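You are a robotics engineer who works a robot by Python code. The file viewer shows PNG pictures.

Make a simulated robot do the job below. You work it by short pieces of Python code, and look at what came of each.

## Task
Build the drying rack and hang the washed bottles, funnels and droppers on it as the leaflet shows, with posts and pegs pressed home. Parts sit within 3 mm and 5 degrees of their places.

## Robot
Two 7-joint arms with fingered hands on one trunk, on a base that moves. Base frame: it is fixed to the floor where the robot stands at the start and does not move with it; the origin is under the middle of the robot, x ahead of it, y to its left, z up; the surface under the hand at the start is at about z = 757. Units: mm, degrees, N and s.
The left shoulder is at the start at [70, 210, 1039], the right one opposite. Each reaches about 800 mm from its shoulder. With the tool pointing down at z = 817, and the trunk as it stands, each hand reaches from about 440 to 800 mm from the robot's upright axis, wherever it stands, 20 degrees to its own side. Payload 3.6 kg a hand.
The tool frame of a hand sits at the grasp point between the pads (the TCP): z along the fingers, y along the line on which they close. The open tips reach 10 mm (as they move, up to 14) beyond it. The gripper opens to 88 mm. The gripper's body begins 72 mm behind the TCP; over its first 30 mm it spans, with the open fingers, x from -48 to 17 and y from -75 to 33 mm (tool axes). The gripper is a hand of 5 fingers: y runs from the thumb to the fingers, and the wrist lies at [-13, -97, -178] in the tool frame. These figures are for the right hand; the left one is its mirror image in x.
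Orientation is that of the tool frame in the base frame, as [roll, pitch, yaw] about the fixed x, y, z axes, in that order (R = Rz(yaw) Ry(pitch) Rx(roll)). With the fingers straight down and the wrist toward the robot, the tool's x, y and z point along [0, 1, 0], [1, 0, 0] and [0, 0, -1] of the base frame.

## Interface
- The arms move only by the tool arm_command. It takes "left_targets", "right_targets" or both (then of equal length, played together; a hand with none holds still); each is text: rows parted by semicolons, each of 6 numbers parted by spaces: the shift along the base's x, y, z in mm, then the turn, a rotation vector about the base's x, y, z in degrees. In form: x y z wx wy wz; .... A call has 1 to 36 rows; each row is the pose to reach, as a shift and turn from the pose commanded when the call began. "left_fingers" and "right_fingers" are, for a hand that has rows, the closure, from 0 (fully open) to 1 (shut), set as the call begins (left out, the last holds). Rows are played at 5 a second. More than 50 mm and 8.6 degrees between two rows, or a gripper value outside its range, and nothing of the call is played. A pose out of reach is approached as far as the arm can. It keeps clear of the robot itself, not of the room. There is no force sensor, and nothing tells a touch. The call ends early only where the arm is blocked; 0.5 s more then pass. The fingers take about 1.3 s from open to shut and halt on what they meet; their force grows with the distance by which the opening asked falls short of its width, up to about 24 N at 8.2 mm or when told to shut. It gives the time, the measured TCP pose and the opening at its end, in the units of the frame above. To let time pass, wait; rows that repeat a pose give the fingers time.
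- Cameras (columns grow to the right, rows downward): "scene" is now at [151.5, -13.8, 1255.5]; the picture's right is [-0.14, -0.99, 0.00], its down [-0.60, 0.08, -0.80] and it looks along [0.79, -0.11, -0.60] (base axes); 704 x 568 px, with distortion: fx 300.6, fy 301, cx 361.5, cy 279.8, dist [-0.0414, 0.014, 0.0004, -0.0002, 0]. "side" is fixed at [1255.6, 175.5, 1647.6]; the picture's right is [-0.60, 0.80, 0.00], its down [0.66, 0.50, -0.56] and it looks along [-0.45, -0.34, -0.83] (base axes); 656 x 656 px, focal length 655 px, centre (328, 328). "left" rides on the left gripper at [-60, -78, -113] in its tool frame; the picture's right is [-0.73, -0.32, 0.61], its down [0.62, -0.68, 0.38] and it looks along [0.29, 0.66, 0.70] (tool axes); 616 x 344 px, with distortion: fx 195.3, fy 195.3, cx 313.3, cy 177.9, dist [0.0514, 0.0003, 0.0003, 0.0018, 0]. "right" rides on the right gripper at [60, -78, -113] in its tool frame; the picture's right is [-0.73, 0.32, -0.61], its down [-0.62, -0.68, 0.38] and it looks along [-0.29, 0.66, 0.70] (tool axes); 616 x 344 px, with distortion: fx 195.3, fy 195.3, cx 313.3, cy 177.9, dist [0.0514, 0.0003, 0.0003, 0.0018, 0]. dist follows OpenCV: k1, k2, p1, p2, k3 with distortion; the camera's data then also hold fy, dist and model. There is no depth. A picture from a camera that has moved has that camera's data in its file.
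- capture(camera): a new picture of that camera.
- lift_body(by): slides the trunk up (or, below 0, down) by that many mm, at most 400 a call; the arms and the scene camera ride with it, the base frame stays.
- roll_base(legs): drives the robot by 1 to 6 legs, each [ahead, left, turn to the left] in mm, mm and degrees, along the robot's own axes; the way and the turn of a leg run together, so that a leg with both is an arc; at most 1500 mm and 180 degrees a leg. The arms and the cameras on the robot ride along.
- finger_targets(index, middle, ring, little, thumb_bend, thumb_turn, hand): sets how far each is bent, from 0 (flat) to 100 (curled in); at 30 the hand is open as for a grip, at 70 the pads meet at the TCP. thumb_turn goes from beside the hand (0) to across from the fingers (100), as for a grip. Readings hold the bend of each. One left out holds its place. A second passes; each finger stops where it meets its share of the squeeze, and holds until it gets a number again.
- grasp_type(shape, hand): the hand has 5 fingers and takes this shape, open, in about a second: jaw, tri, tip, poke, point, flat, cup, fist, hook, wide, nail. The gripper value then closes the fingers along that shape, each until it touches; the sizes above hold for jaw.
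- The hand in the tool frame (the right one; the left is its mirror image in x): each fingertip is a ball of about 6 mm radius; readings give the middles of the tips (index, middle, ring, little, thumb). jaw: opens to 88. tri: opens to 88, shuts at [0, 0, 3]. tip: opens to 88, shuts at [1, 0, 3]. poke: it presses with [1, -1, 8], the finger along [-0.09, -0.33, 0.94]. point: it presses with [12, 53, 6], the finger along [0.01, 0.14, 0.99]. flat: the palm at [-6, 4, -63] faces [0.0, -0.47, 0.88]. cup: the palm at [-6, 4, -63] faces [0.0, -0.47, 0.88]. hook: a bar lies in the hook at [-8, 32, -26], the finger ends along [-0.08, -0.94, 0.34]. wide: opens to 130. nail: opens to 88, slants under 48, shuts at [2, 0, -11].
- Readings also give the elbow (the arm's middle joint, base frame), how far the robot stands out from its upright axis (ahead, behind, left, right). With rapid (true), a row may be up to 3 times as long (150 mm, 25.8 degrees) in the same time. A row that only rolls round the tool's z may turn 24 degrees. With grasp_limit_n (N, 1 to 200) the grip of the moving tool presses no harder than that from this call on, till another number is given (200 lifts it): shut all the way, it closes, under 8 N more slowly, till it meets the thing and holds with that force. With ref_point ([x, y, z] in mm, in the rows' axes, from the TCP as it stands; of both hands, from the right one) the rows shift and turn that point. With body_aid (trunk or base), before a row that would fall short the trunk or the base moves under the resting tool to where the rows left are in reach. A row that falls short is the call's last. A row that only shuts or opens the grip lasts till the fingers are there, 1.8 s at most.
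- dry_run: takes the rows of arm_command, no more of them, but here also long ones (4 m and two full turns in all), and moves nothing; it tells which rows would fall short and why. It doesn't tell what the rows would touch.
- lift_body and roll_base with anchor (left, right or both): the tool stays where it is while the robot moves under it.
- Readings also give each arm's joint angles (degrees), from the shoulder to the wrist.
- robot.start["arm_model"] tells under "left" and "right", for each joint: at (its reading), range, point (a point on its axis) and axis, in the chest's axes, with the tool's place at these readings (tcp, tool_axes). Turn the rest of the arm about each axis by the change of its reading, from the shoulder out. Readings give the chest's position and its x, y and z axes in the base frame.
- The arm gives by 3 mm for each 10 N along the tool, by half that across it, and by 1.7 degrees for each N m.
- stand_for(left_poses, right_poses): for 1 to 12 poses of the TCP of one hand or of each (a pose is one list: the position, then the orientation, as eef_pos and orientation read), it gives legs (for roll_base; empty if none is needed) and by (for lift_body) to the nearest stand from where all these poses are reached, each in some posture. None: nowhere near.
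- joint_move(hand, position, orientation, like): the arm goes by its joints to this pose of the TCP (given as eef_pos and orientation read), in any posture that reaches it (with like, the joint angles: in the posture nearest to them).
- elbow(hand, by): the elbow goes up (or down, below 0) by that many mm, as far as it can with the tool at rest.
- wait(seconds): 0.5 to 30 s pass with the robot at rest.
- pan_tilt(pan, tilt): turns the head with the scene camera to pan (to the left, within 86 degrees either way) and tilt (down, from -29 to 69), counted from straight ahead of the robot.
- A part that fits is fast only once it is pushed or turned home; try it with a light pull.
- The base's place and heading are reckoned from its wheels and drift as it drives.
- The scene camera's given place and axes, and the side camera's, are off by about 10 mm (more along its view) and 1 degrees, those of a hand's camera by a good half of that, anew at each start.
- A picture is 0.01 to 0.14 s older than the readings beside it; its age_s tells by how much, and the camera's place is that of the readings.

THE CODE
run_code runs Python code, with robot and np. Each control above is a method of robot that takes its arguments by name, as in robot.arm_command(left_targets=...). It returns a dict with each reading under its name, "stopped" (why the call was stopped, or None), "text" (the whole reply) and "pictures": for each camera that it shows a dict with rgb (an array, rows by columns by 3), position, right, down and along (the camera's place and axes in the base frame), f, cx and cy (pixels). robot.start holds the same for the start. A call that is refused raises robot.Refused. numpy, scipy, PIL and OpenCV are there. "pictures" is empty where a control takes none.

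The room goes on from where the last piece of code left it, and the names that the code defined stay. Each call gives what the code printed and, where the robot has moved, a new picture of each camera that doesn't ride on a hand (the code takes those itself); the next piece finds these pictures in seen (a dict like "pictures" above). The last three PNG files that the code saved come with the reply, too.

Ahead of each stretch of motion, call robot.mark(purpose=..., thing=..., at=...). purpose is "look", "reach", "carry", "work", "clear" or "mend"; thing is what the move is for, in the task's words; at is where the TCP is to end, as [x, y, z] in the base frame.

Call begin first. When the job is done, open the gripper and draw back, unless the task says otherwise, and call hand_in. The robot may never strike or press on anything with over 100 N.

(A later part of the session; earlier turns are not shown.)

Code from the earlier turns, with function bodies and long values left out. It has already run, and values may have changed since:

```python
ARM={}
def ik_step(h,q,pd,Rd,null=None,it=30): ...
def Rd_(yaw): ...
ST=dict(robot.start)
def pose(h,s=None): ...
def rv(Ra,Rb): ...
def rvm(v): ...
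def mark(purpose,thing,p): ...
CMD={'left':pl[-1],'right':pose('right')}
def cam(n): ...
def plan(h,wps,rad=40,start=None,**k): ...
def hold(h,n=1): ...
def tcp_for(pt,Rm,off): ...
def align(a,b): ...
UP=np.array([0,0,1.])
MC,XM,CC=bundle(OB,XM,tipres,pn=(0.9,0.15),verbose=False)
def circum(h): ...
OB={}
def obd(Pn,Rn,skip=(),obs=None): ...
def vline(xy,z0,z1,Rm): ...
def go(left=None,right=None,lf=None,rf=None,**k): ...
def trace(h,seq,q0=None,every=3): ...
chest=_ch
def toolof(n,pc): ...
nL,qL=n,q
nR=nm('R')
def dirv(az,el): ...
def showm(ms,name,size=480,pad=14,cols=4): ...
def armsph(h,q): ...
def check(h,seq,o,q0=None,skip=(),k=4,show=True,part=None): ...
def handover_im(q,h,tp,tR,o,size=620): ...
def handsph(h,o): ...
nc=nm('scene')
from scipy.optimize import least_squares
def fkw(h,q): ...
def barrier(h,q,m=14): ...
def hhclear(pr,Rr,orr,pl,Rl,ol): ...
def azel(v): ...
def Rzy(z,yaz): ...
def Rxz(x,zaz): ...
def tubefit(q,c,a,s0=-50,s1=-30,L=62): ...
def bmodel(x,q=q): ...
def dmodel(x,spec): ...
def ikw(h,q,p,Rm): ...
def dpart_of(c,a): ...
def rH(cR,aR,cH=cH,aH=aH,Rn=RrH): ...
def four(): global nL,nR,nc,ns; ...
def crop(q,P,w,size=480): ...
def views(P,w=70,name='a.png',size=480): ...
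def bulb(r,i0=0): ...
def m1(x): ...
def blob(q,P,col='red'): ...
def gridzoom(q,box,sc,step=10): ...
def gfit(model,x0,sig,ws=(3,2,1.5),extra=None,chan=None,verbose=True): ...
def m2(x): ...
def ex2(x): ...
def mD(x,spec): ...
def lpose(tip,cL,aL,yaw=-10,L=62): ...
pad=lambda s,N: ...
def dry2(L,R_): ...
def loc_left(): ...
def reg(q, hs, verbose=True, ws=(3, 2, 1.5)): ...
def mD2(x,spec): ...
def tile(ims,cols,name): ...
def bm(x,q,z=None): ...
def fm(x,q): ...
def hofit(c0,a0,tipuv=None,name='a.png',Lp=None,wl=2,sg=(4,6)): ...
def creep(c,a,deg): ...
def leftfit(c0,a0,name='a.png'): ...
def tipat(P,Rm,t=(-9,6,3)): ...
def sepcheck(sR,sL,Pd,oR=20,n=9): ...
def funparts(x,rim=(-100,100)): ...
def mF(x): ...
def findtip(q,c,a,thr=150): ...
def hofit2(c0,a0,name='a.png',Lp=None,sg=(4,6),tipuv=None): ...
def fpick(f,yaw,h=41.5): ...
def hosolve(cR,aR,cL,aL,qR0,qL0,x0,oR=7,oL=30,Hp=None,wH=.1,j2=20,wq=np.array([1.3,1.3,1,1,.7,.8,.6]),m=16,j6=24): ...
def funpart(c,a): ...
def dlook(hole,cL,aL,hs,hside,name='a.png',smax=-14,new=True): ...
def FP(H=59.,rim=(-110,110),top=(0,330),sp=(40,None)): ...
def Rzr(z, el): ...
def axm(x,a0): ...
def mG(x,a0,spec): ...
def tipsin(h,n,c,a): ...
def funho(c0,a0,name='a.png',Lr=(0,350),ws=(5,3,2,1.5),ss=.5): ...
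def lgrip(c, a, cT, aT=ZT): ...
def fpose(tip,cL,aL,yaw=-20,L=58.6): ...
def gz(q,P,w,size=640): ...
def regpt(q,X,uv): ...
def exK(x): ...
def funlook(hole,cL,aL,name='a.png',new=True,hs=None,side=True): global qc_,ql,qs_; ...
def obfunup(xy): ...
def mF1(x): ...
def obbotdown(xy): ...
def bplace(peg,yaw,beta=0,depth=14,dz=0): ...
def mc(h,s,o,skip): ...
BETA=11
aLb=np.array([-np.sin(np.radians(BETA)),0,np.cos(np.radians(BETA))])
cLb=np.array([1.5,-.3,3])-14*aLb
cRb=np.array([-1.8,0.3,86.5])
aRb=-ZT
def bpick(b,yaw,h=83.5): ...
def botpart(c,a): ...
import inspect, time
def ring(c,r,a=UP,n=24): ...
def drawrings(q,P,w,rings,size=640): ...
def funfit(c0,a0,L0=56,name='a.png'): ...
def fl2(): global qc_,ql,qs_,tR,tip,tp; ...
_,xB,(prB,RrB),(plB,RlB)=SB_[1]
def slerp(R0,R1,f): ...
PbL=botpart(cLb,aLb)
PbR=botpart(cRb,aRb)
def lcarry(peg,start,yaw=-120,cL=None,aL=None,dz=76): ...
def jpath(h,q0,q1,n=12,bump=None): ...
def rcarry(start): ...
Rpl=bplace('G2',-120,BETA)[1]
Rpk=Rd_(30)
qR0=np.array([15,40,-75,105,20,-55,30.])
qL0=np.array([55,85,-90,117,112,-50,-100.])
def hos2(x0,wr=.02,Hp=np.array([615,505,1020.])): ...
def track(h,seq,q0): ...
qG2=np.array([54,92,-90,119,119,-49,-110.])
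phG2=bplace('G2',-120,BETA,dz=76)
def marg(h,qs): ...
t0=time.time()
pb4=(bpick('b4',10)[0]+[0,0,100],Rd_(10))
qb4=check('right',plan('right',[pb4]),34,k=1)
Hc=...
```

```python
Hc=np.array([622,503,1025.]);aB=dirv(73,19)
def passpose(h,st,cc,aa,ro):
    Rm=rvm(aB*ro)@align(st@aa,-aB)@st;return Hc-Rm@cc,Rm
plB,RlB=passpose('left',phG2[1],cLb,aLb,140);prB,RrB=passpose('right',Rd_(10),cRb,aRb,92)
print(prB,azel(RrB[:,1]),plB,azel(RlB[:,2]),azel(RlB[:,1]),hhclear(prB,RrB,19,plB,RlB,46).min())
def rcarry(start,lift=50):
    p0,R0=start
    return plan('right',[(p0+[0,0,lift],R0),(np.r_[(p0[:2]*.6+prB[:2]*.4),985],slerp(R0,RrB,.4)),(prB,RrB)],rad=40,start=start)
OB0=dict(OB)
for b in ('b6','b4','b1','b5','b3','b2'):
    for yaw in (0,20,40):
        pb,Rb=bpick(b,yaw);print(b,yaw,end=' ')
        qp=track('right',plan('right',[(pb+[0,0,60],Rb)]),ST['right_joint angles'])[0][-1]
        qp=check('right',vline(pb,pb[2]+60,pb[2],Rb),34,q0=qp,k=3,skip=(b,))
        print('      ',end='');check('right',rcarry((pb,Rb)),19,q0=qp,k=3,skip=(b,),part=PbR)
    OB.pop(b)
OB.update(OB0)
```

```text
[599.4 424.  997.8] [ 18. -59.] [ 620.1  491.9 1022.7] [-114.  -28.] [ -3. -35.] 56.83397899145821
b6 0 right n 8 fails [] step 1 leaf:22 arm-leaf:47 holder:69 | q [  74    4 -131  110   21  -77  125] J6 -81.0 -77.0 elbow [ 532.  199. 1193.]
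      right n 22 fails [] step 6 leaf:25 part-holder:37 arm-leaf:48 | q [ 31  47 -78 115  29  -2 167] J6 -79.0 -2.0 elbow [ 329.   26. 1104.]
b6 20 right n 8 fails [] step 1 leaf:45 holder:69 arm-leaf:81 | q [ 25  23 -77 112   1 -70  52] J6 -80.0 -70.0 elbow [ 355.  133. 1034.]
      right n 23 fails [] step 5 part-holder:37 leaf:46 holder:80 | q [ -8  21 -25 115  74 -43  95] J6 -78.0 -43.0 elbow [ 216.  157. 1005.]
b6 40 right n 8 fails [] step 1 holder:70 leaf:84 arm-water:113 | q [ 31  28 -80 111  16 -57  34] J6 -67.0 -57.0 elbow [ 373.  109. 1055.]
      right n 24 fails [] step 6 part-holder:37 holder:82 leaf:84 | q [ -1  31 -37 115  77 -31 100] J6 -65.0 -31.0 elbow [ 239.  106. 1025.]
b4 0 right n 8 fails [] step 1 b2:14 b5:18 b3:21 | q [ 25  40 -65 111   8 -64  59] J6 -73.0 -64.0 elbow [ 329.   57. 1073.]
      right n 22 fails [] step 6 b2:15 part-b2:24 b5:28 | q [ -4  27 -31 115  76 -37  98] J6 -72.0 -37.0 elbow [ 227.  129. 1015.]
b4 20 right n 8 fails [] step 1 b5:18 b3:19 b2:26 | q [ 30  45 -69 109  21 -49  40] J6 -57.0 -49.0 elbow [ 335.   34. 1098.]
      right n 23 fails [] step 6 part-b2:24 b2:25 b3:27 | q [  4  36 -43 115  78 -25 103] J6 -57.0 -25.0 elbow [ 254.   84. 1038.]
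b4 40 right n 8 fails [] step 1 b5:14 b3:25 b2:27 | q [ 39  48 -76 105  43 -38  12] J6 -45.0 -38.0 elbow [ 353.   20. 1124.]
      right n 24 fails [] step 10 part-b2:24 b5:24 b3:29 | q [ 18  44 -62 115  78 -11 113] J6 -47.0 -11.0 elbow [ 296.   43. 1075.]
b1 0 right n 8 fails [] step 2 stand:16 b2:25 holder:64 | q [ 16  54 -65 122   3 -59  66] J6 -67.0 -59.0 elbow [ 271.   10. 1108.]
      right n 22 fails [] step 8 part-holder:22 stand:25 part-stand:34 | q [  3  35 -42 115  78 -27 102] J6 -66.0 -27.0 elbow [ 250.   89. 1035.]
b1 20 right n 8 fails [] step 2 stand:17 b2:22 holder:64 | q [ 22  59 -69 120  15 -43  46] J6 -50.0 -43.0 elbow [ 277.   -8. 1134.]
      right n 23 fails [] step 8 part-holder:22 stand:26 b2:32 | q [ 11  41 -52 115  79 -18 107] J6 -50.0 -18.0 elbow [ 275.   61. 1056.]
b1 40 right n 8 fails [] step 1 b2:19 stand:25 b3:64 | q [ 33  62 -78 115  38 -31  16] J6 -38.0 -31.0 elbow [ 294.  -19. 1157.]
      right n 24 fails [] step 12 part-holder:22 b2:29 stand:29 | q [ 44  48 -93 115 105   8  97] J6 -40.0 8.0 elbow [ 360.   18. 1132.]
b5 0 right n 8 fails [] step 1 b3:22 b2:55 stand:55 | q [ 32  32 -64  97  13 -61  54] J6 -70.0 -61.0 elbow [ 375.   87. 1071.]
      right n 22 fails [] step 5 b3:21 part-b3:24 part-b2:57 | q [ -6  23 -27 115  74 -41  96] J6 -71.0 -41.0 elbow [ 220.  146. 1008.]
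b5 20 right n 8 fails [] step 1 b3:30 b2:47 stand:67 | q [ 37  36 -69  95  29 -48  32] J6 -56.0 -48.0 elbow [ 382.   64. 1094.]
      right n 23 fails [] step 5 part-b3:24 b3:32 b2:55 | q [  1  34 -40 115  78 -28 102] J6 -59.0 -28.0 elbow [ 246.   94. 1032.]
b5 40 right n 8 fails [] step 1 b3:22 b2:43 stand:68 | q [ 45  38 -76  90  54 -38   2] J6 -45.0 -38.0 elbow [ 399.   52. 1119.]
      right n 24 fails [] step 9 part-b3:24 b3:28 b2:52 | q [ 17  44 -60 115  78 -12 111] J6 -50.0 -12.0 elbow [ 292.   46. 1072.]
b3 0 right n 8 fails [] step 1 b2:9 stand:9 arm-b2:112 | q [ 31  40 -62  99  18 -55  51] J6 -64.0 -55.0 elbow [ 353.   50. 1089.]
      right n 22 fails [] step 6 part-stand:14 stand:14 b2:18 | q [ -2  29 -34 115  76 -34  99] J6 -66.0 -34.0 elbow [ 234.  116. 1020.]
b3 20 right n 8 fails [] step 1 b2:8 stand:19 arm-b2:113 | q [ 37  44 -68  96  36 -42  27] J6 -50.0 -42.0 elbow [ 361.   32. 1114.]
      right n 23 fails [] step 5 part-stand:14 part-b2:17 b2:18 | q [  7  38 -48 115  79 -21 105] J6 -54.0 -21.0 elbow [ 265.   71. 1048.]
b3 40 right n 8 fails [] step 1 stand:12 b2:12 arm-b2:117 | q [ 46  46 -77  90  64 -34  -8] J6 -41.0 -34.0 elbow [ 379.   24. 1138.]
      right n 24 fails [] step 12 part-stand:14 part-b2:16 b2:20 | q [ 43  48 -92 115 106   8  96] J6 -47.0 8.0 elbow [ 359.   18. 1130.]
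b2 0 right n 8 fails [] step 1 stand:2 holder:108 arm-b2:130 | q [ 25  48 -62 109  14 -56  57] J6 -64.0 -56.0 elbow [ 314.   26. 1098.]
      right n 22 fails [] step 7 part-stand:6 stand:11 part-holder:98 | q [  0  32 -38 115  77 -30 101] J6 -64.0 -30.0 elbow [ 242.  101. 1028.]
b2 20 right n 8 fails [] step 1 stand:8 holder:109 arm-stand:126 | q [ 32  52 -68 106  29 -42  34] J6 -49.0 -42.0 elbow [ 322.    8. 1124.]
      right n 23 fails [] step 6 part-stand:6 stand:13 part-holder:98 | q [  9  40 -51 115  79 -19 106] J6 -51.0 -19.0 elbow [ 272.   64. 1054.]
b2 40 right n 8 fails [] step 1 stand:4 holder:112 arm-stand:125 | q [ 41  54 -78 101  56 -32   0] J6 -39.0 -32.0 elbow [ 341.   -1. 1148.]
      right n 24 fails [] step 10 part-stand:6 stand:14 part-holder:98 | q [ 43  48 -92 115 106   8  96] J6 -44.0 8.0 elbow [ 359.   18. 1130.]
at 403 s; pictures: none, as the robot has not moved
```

```python
preL=(plB+aB*40,RlB)
pl0,Rl0=CMD['left']
sL=plan('left',[(pl0+[0,0,62],Rl0),(np.array([655,680,1035.]),slerp(Rl0,RlB,.45)),preL],rad=40);qB=check('left',sL,60,k=4,skip=('F2',));check('left',sL,70,k=2)
qB=check('left',[preL,(plB,RlB)],46,q0=qB,k=2)
def lcarry(peg,start,yaw=-120,ph=None,dz=76):
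    ph,Rh=ph or bplace(peg,yaw,BETA,dz=dz);p0,R0=start
    return plan('left',[(p0+aB*22,R0),(np.r_[p0[:2]*.25+ph[:2]*.75-[12,0],1015],slerp(R0,Rh,.75)),(ph+[-3,0,25],Rh),(ph,Rh)],rad=40,start=start,vend=(16,15))
for peg in ('G1','G2','G3','H1','H2','H3'):
    s=lcarry(peg,(plB,RlB));print(peg,end=' ');q=check('left',s,32,q0=qB,part=PbL,k=4)
trace('left',lcarry('H1',(plB,RlB)),q0=qB)
```

```text
left n 15 fails [] step 13 rail:20 D3:26 D2:46 P2:48 | q [ 63  74 -88 127  78 -32  92] J6 -44.0 -30.0 elbow [ 474.  929. 1247.]
left n 15 fails [] step 13 F2:5 rail:23 | q [ 63  74 -88 127  78 -32  92] J6 -44.0 -30.0 elbow [ 474.  929. 1247.]
left n 2 fails [] step 14 F1:66 P1:82 | q [ 62  68 -89 128  65 -33 106] J6 -33.0 -32.0 elbow [ 497.  910. 1229.]
G1 left n 25 fails [] step 12 part-G1:7 part-H1:41 part-F1:65 part-G2:65 | q [ 55  83 -90 125 105 -45 -89] J6 -47.0 -28.0 elbow [ 433.  950. 1257.]
G2 left n 25 fails [] step 14 part-G2:7 part-H2:41 part-G1:65 part-G3:65 | q [  56   92  -92  119  119  -50 -110] J6 -52.0 -28.0 elbow [ 392.  965. 1286.]
G3 left n 25 fails [] step 15 part-G3:7 part-H3:41 F1:58 part-G2:63 | q [  59   98  -96  109  128  -58 -127] J6 -61.0 -28.0 elbow [ 365.  970. 1301.]
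H1 left n 25 fails [] step 13 part-H1:7 part-F1:10 F1:15 part-rail:24 | q [ 56  76 -84 114 110 -51 -93] J6 -53.0 -29.0 elbow [ 459.  936. 1242.]
H2 left n 25 fails [] step 14 part-H2:7 part-rail:24 part-D2:30 D1:32 | q [  55   85  -85  109  121  -56 -110] J6 -58.0 -29.0 elbow [ 425.  954. 1266.]
H3 left n 25 fails [] step 16 part-H3:7 part-F2:10 F2:16 part-rail:24 | q [  56   90  -88   99  129  -63 -125] J6 -65.0 -29.0 elbow [ 403.  962. 1281.]
[ 623.  500. 1026.] True [ 62.  69. -90. 128.  67. -32. 103.] [ 492.  915. 1233.] 145
[ 623.  526. 1028.] True [ 65.  73. -92. 126.  85. -29.  70.] [ 480.  926. 1246.] 153
[ 619.  544. 1025.] True [ 65.  74. -90. 122. 101. -30.  33.] [ 474.  929. 1249.] 155
[ 615.  562. 1022.] True [ 63.  75. -87. 120. 111. -35.   3.] [ 471.  931. 1249.] 154
[ 611.  581. 1019.] True [ 62.  76. -85. 119. 116. -41. -21.] [ 468.  933. 1250.] 155
[ 607.  599. 1016.] True [ 62.  77. -83. 119. 117. -47. -42.] [ 464.  936. 1252.] 156
[ 607.  619. 1004.] True [ 61.  78. -82. 119. 115. -51. -62.] [ 459.  938. 1253.] 157
[611. 641. 980.] True [ 58.  78. -83. 118. 112. -53. -84.] [ 455.  940. 1252.] 154
[616. 647. 948.] True [ 56.  76. -84. 114. 110. -51. -93.] [ 459.  936. 1242.] 145
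at 403 s; pictures: none, as the robot has not moved
```

```python
def rtarget(xy,Rm,ztop,err): 
    return tcp_for(np.r_[xy,ztop-7.5],Rm,[-1.8,.3,3])-err,Rm
err=pose('right')[0]-CMD['right'][0]
pb,Rb=rtarget([564.6,442.9],Rd_(40),856.5,err);print(pb)
sR=plan('right',[(pb,Rb)],vend=(9,10))
print(len(sR),min(hhclear(*a,34,*b,76).min() for a,b in zip(pad(sR,len(sL)),sL)))
mark('reach','bottle',pb)
go(sL,sR)
four();qr=cam(nR)
x=gfit(lambda x:bm(x,qr),np.r_[564.6,442.9,93,8.3],[3,3,2,.5],ws=(3,2,1.5));showm(bm(x,qr),'a.png',700,pad=40)
tipsin('right',nR,np.r_[x[:2],763.7],UP)
views(np.r_[x[:2],840],45,'b.png')
```

```text
[564.  444.5 852. ]
4 115.07798961830593
left [ 632.4  529.  1033.5] err [ 1.2  1.  -2.2] [0.1 0.1 0.1] open 75.1 q [ 68  74 -94 128  78 -30  92] elbow [ 474  930 1255] leaf 160
right [563.2 444.  852.3] err [-0.8 -0.5  0.3] [ 0.1 -0.2 -0.1] open 32.2 q [ 30  28 -80 112  15 -58  34] elbow [ 370  110 1054] leaf 112
t 406.8 chest z 1298.0 stopped None
fit [562.96 443.37  94.79   8.25] +- [0.43 0.06 0.48 0.07] med 0.20 inl 0.86 ex []
right h [84.8 84.5 87.5 98.2 85.1] r [25.  25.4 31.9 42.3 23. ]
at 407 s; pictures: scene, side, a.png, b.png
```

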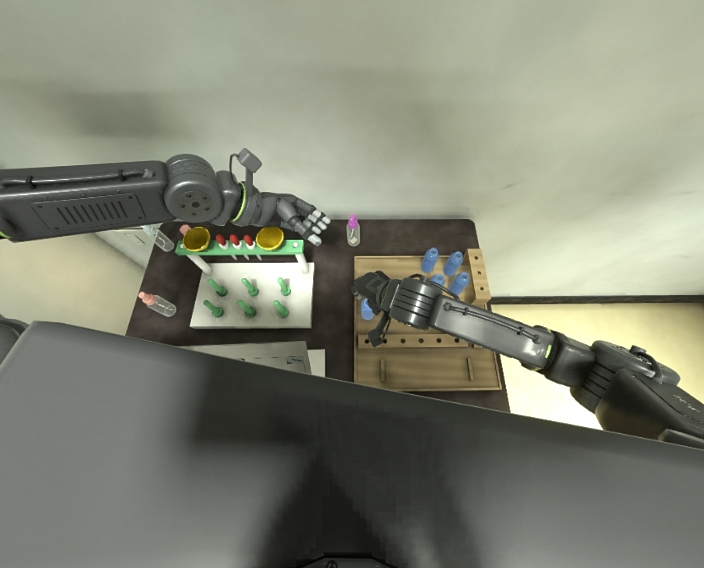

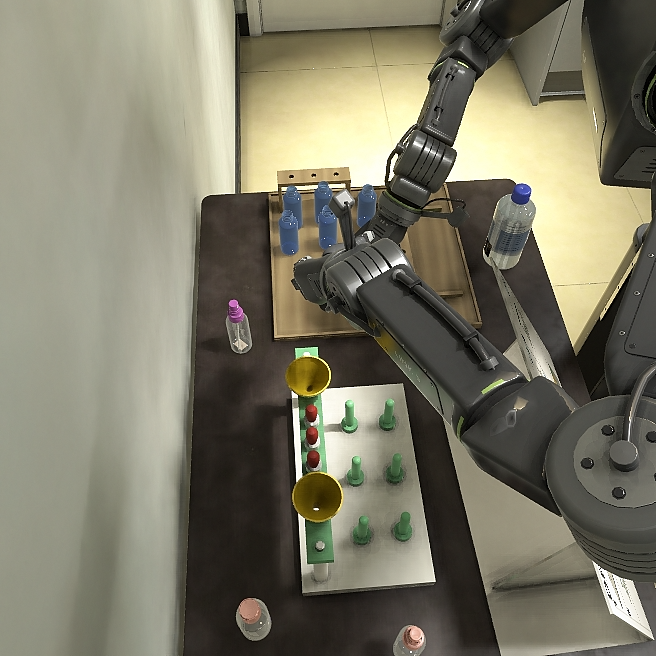

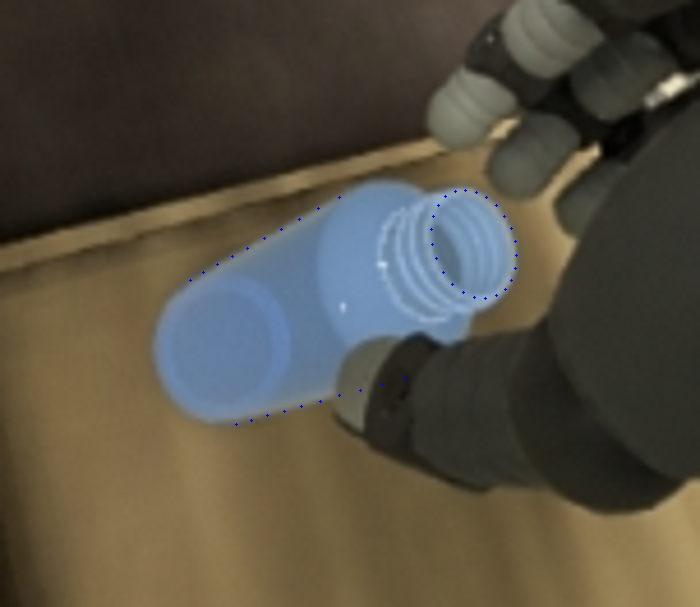

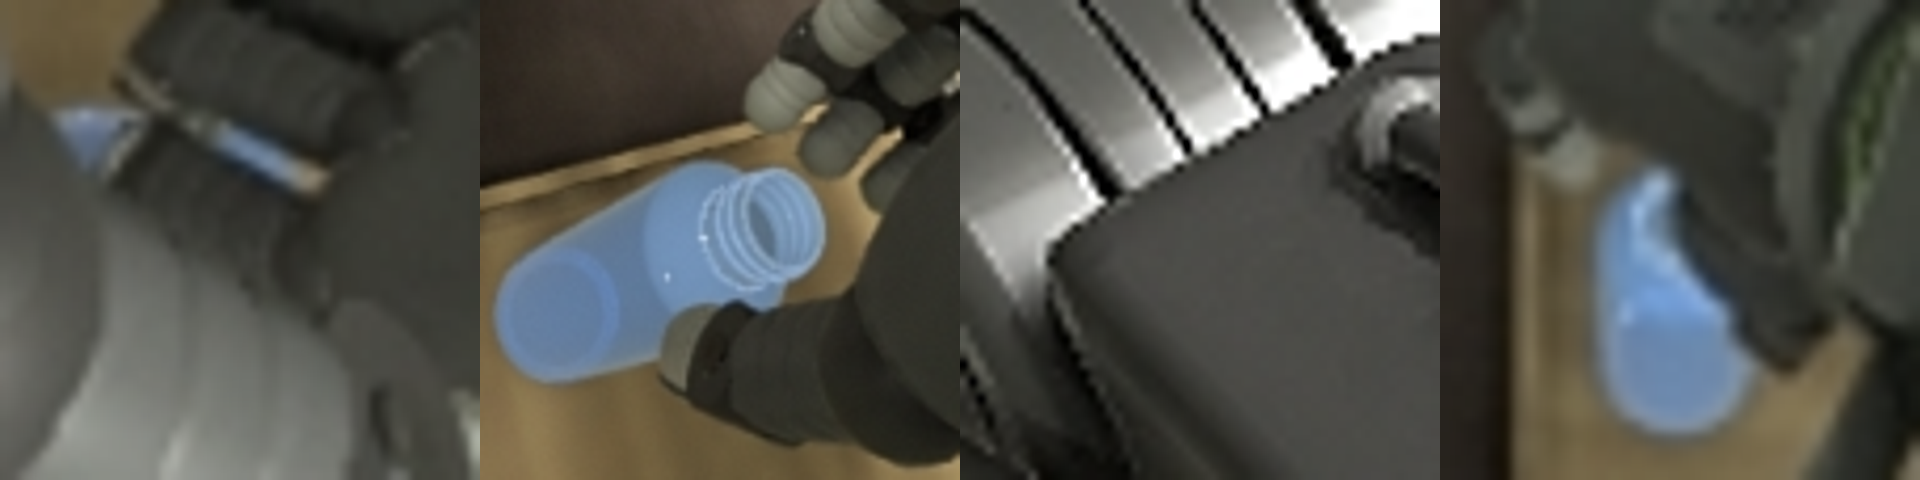

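```python
go(right=hold('right',1),rf=1,grasp_limit_n=8)
print(ST['right_fingertips'],circum('right'))
four();qr=cam(nR)
def mBR(x,q,a0=UP):
    return [(q,x[:3],axm(x,a0),[('s',8,16,55,16,10),('c',91.3,8.25,0,345,24),('c',2,15.6,120,240,8)])]
x=gfit(lambda x:mBR(x,qr),np.r_[563,443.4,766.5,0,0],[2,2,2,2,2],ws=(3,2,1.5));showm(mBR(x,qr),'a.png',700,pad=40)
tp,tR=toolof(nR,qr);print(tR.T@(x[:3]-tp),tR.T@axm(x,UP)*57.3)
```

```text
right [563.2 443.9 852.3] err [-0.7 -0.5  0.3] [ 0.1 -0.2 -0.1] open 10.0 q [ 30  28 -80 112  15 -58  34] elbow [ 372  106 1052] leaf 112
t 408.2 chest z 1298.0 stopped None
[[5.0, 11.6, 3.1], [-9.4, 12.2, 4.0], [-23.2, 5.9, 0.0], [-36.0, 8.3, -10.0], [-0.1, -12.8, 2.7]] (array([-2.7,  0.5]), np.float64(13.519184064644529))
fit [563.82 443.75 767.35  -0.24   0.41] +- [0.31 0.11 0.47 0.17 0.12] med 0.20 inl 0.87 ex []
[-2.4 -0.3 84.5] [  0.5   0.2 -57.3]
at 408 s; pictures: scene, side, a.png
```

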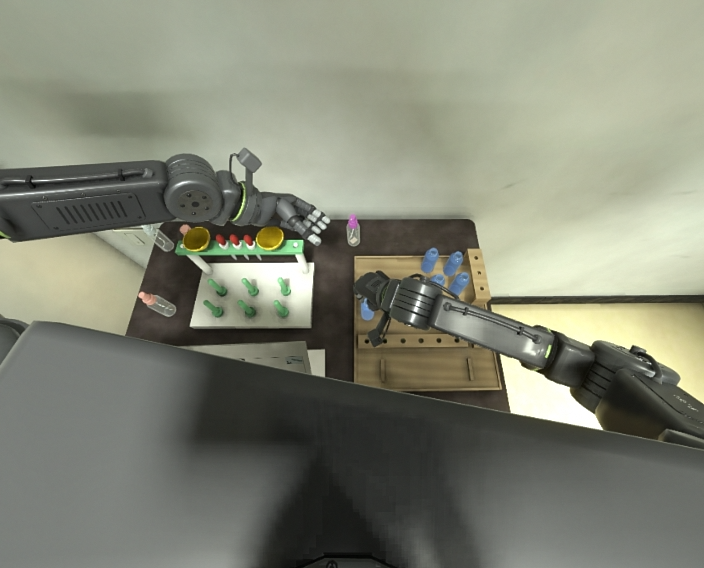

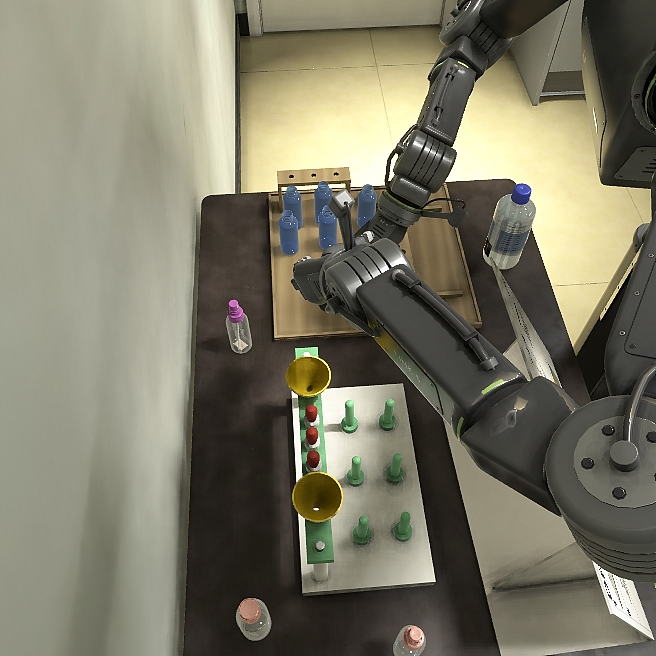

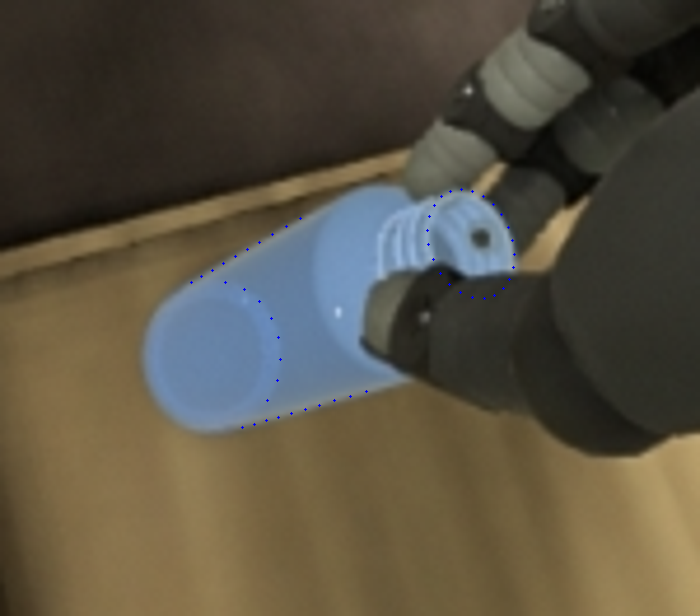

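```python
cR,aR=tR.T@(x[:3]-tp),tR.T@axm(x,UP)
def bsep(sR,sL,P,oL):
    S=handsph('left',oL);N=max(len(sR),len(sL));out=[]
    for a_,b_ in zip(pad(sR,N),pad(sL,N)):
        D=np.linalg.norm((a_[0]+P[:,:3]@a_[1].T)[:,None]-(b_[0]+S[:,:3]@b_[1].T)[None],axis=2)-P[:,3][:,None]-S[:,3][None];out.append(round(D.min()))
    return out
OB.pop('b6',None)
sR=rcarry(CMD['right']);check('right',sR,12,k=4,part=botpart(cR,aR));print(bsep(sR,hold('left',1),botpart(cR,aR),54))
dry2(hold('left',1),sR)
```

```text
right n 24 fails [] step 6 part-holder:39 leaf:84 holder:85 arm-b1:107 | q [ -1  31 -36 114  77 -32 100] J6 -65.0 -32.0 elbow [ 238.  108. 1026.]
[172, 156, 139, 133, 128, 123, 118, 113, 106, 100, 94, 90, 86, 79, 71, 62, 54, 46, 39, 33, 29, 28, 28, 29]
DRY: every row is in reach
at 408 s; pictures: scene, side
```

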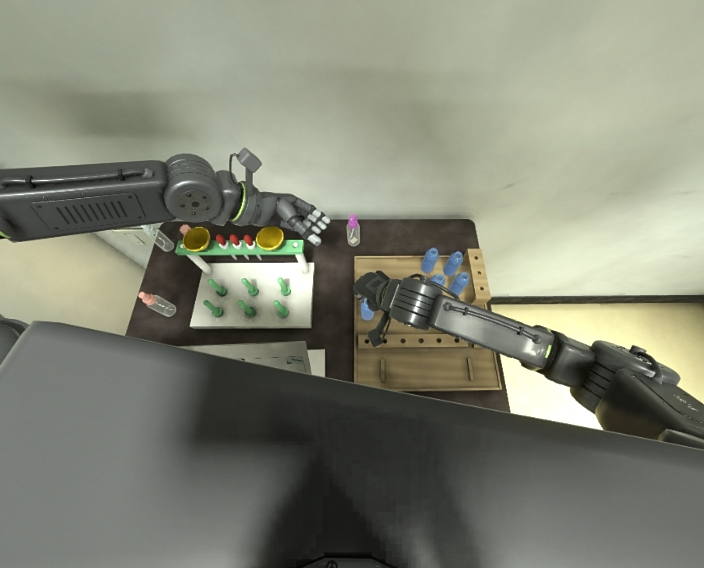

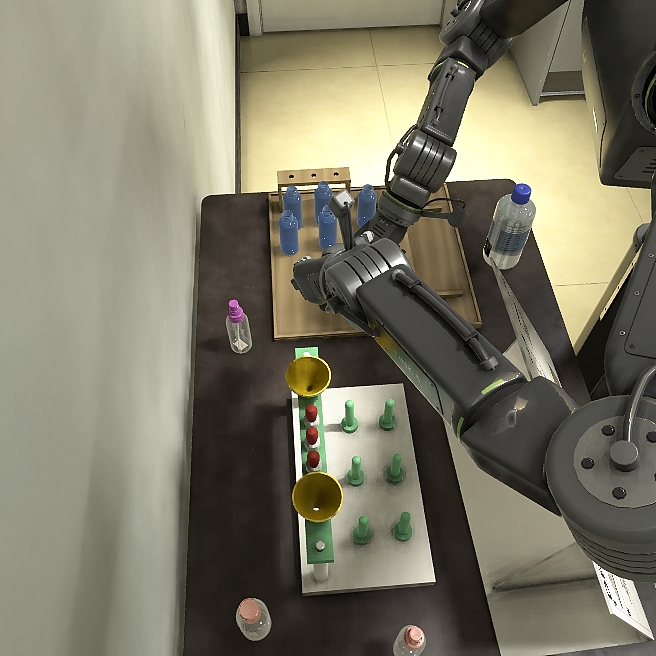

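```python
mark('carry','bottle',prB)
go(hold('left',1),sR,lf=1-52/88)
four()
tpR,tRR=toolof(nR,cam(nR));c0,a0=tpR+tRR@cR,tRR@aR
views(c0+a0*40,75,'b.png');print(ST['right_fingertips'])
```

```text
left [ 632.7  529.  1033.7] err [ 1.5  1.  -2. ] [0.1 0.3 0. ] open 53.6 q [ 68  75 -94 128  78 -30  92] elbow [ 476  928 1253] leaf 160
right [599.2 424.  998.3] err [-0.2 -0.1  0.5] [-0.2  0.  -0. ] open 10.0 q [ -1  32 -37 115  76 -31 101] elbow [ 237  101 1025] leaf 227
t 413.4 chest z 1296.0 stopped None
[[5.0, 11.6, 3.1], [-8.9, 12.7, 4.2], [-23.2, 5.9, 0.0], [-35.9, 7.1, -10.3], [-0.2, -12.2, 3.7]]
at 413 s; pictures: scene, side, b.png
```

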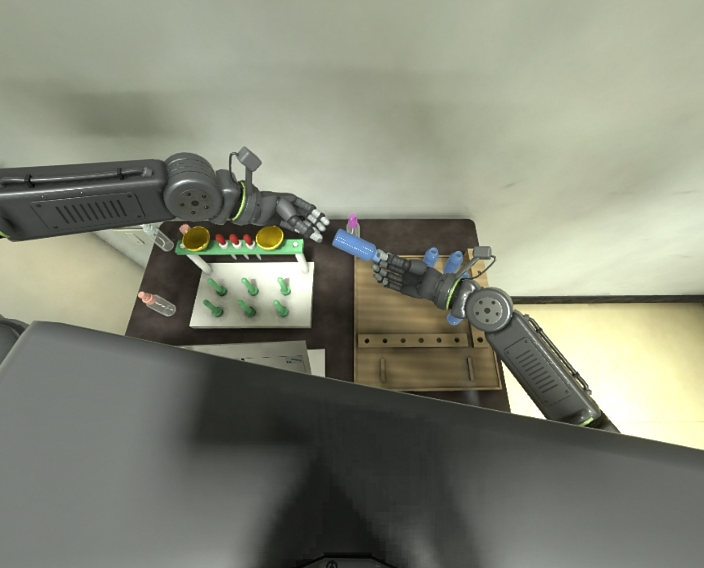

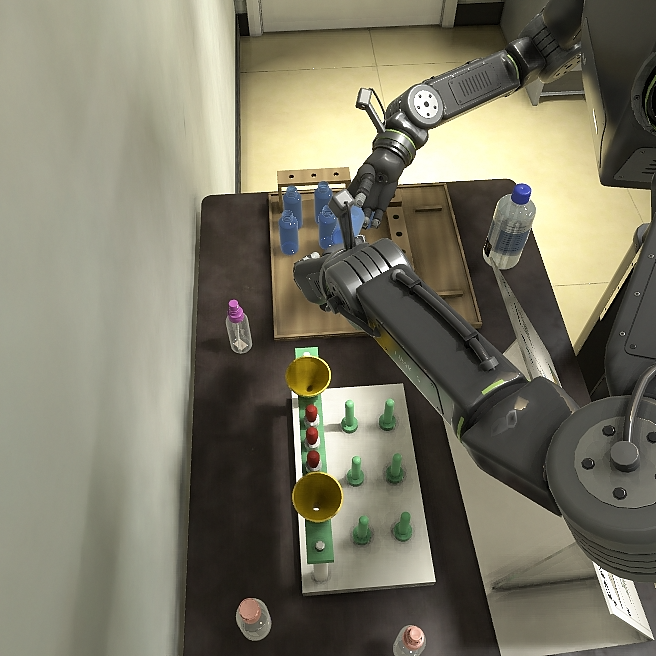

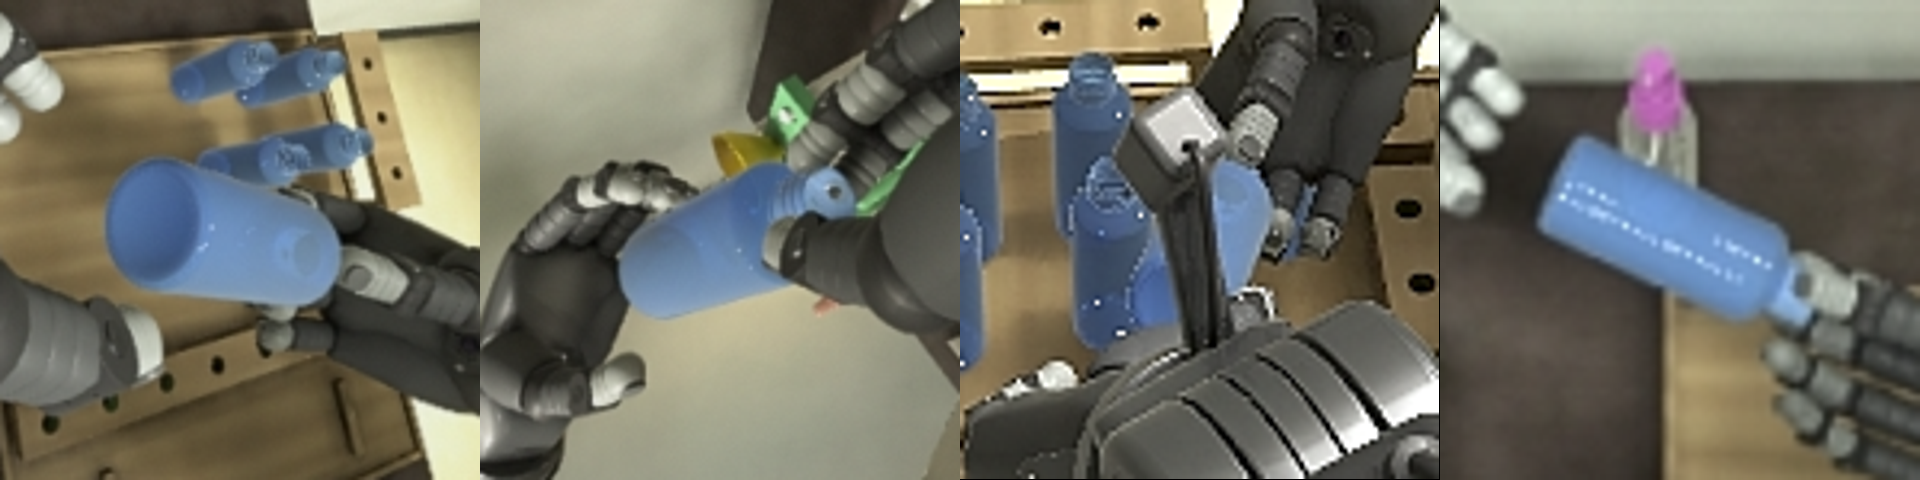

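```python
BC=[-1,-.3,1.3]
def botho(c0,a0,name='a.png',ws=(5,3,2,1.5),held=False):
    spec=[(cam(nL),[('s',6,16.1,64,16.1,10),('c',1.5,15.6,110,250,8)] if not held else [('s',28,16.1,64,16.1,8)]),(cam(nR),[('s',6,16.1,52,16.1,8),('c',91.3,8.25,150,300,6)]+([] if held else [('c',1.5,15.6,-70,70,6)])),(cam(nc),[('s',26 if held else 6,16.1,64,16.1,10)]+([] if held else [('c',0.5,15,130,230,5)]))]
    x=gfit(lambda x:mG(x,a0,spec),np.r_[c0,0,0,0,0,-1.4,1.4,-1,1],[3,3,3,4,4,.01,.01,1,1,1.5,1.5],ws=ws,chan=BC)
    showm(mG(x,a0,spec),name,600);c,a=x[:3],axm(x,a0)
    for n in(nR,nL): tp,tR=toolof(n,cam(n));print(n,'in tool',tR.T@(c-tp),np.degrees(np.arcsin(tR.T@a))[:2])
    return c,a
c1,a1=botho(c0,a0);print(c1-c0,(a1-a0)*57.3)
```

```text
fit [ 620.74  502.91 1024.      0.92   -0.99   -0.      0.      0.04   -1.02    0.49    1.87] +- [0.11 0.29 0.51 0.22 0.12] med 0.18 inl 0.91 ex []
R477 in tool [-1.7  0.1 85.7] [-0.8  0.6]
L476 in tool [-5.1 -1.8 28.4] [-10.3   0. ]
[1.1 0.8 0.3] [-0.9  0.6 -0.8]
at 413 s; pictures: a.png
```

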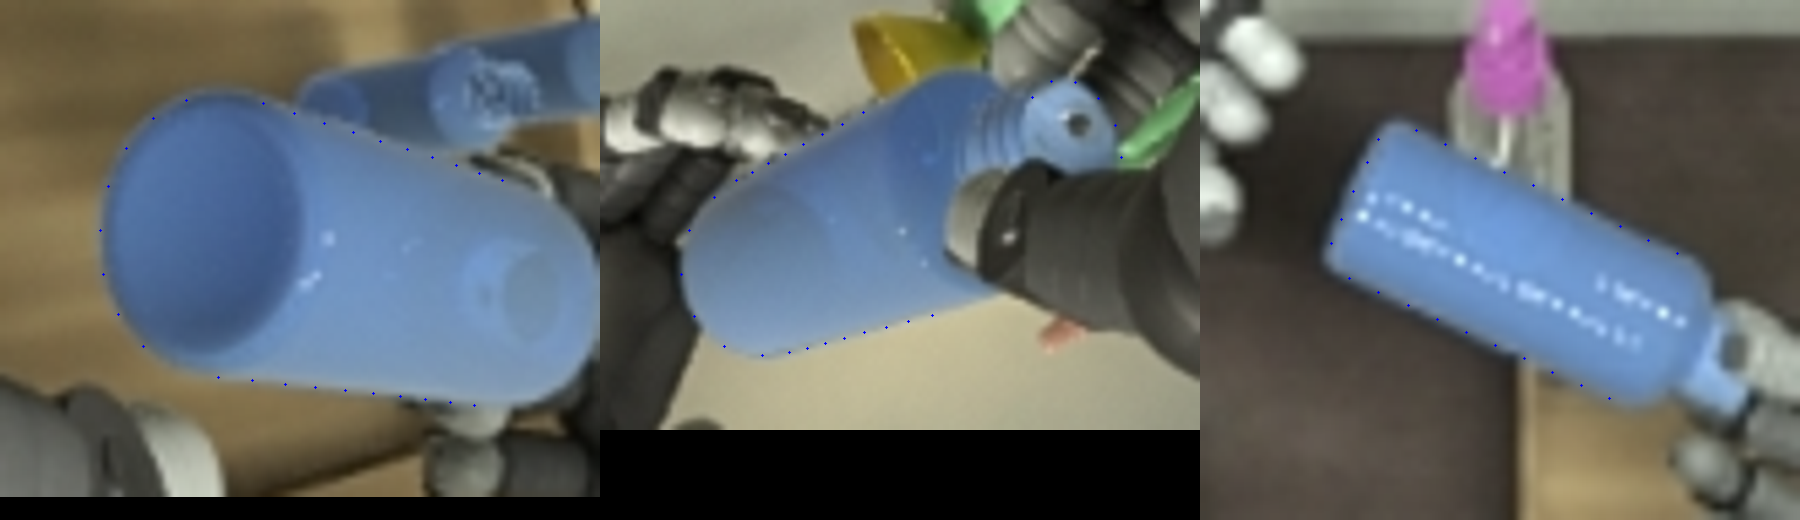

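```python
pg,Rg=lgrip(c1,a1,cLb,aLb);print(pg-CMD['left'][0],rv(CMD['left'][1],Rg))
mark('reach','bottle',pg)
go(plan('left',[(pg,Rg)],vend=(10,10)))
four();c2,a2=botho(c1,a1,held=True,ws=(3,2,1.5));tipsin('left',nL,c2,a2)
```

```text
[-11.7 -36.9 -11.2] [ 0.6 -0.  -0.4]
left [ 619.9  492.5 1022.6] err [ 0.4  1.4 -1.9] [ 0.  -0.2 -0.2] open 53.6 q [ 65  68 -93 129  64 -32 106] elbow [ 502  907 1235] leaf 146
t 414.6 chest z 1296.0 stopped None
fit [ 621.55  505.69 1027.3     2.5    -0.31    0.      0.     -0.61    0.06   -1.19    1.99] +- [0.31 0.8  0.83 0.7  0.16] med 0.20 inl 0.95 ex []
R481 in tool [-1.1 -1.8 89.1] [-2.4  2.6]
L480 in tool [  3.3  -0.7 -13.7] [-8.8  1. ]
left h [18.4 16.2 10.9 -1.3 16.8] r [32.8 33.9 39.8 48.6 32.5]
at 415 s; pictures: scene, side, a.png
```

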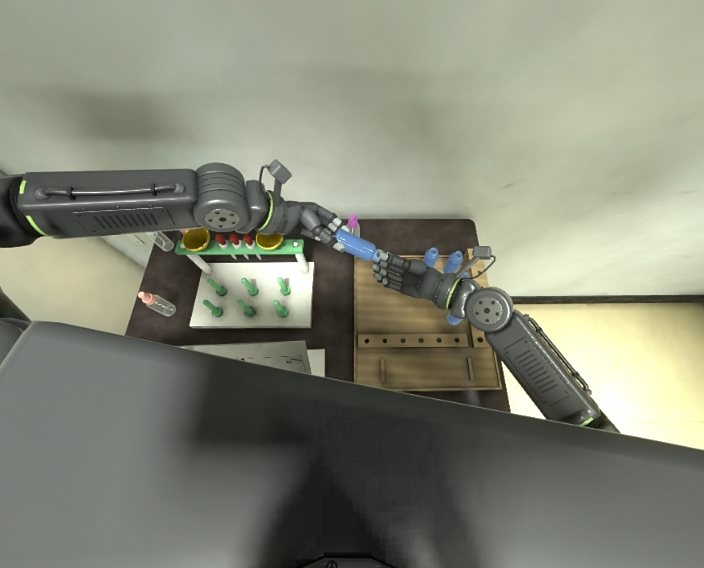

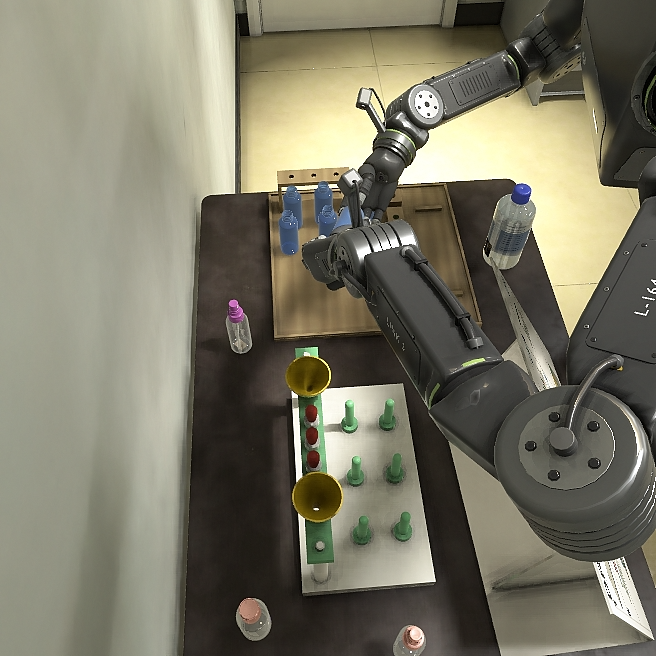

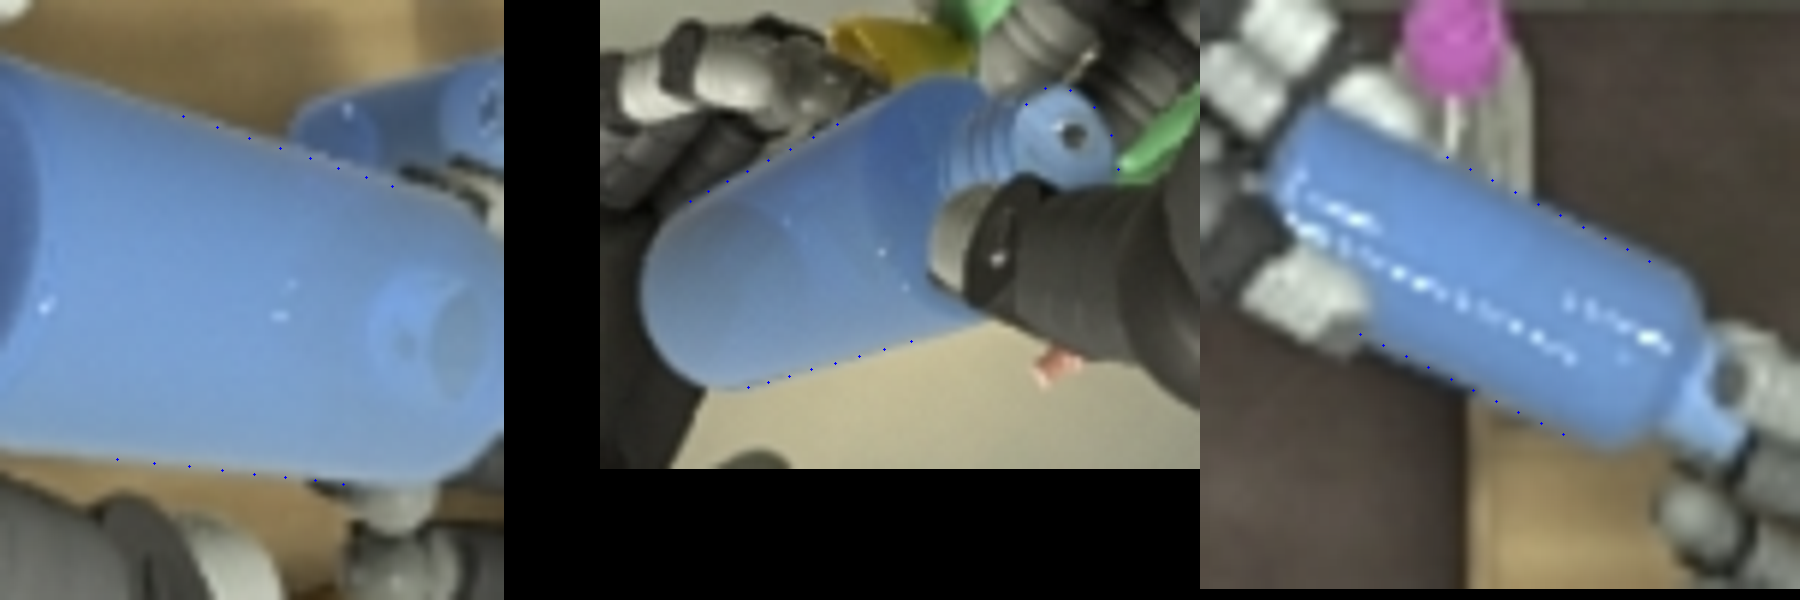

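```python
go(hold('left',1),lf=1,grasp_limit_n=10)
print(ST['left_fingertips'],circum('left'))
four();c2,a2=botho(c1,a1,ws=(3,2,1.5));tipsin('left',nL,c2,a2);views(c1+a1*20,60,'b.png')
```

```text
left [ 619.7  492.6 1022.4] err [ 0.2  1.4 -2.1] [ 0.  -0.2 -0.2] open 26.4 q [ 65  68 -93 129  64 -32 106] elbow [ 502  907 1235] leaf 145
t 416.2 chest z 1296.0 stopped None
[[-6.2, 19.5, 4.1], [9.9, 19.7, 2.6], [23.3, 12.0, -0.3], [35.1, 15.5, -9.9], [0.3, -20.9, 2.1]] (array([2.1, 0.1]), np.float64(21.087515952759052))
fit [ 621.09  504.98 1025.13   -0.33   -0.34    0.      0.     -0.96    0.31   -1.61    1.04] +- [0.12 0.23 0.52 0.23 0.13] med 0.17 inl 0.84 ex []
R485 in tool [-2.  -0.2 87.5] [-1.   0.1]
L484 in tool [  4.2   0.3 -12.2] [-11.2  -0.5]
left h [17.8 13.2  7.8 -3.9 14.9] r [20.6 21.2 24.1 34.2 21.1]
at 416 s; pictures: scene, side, a.png, b.png
```

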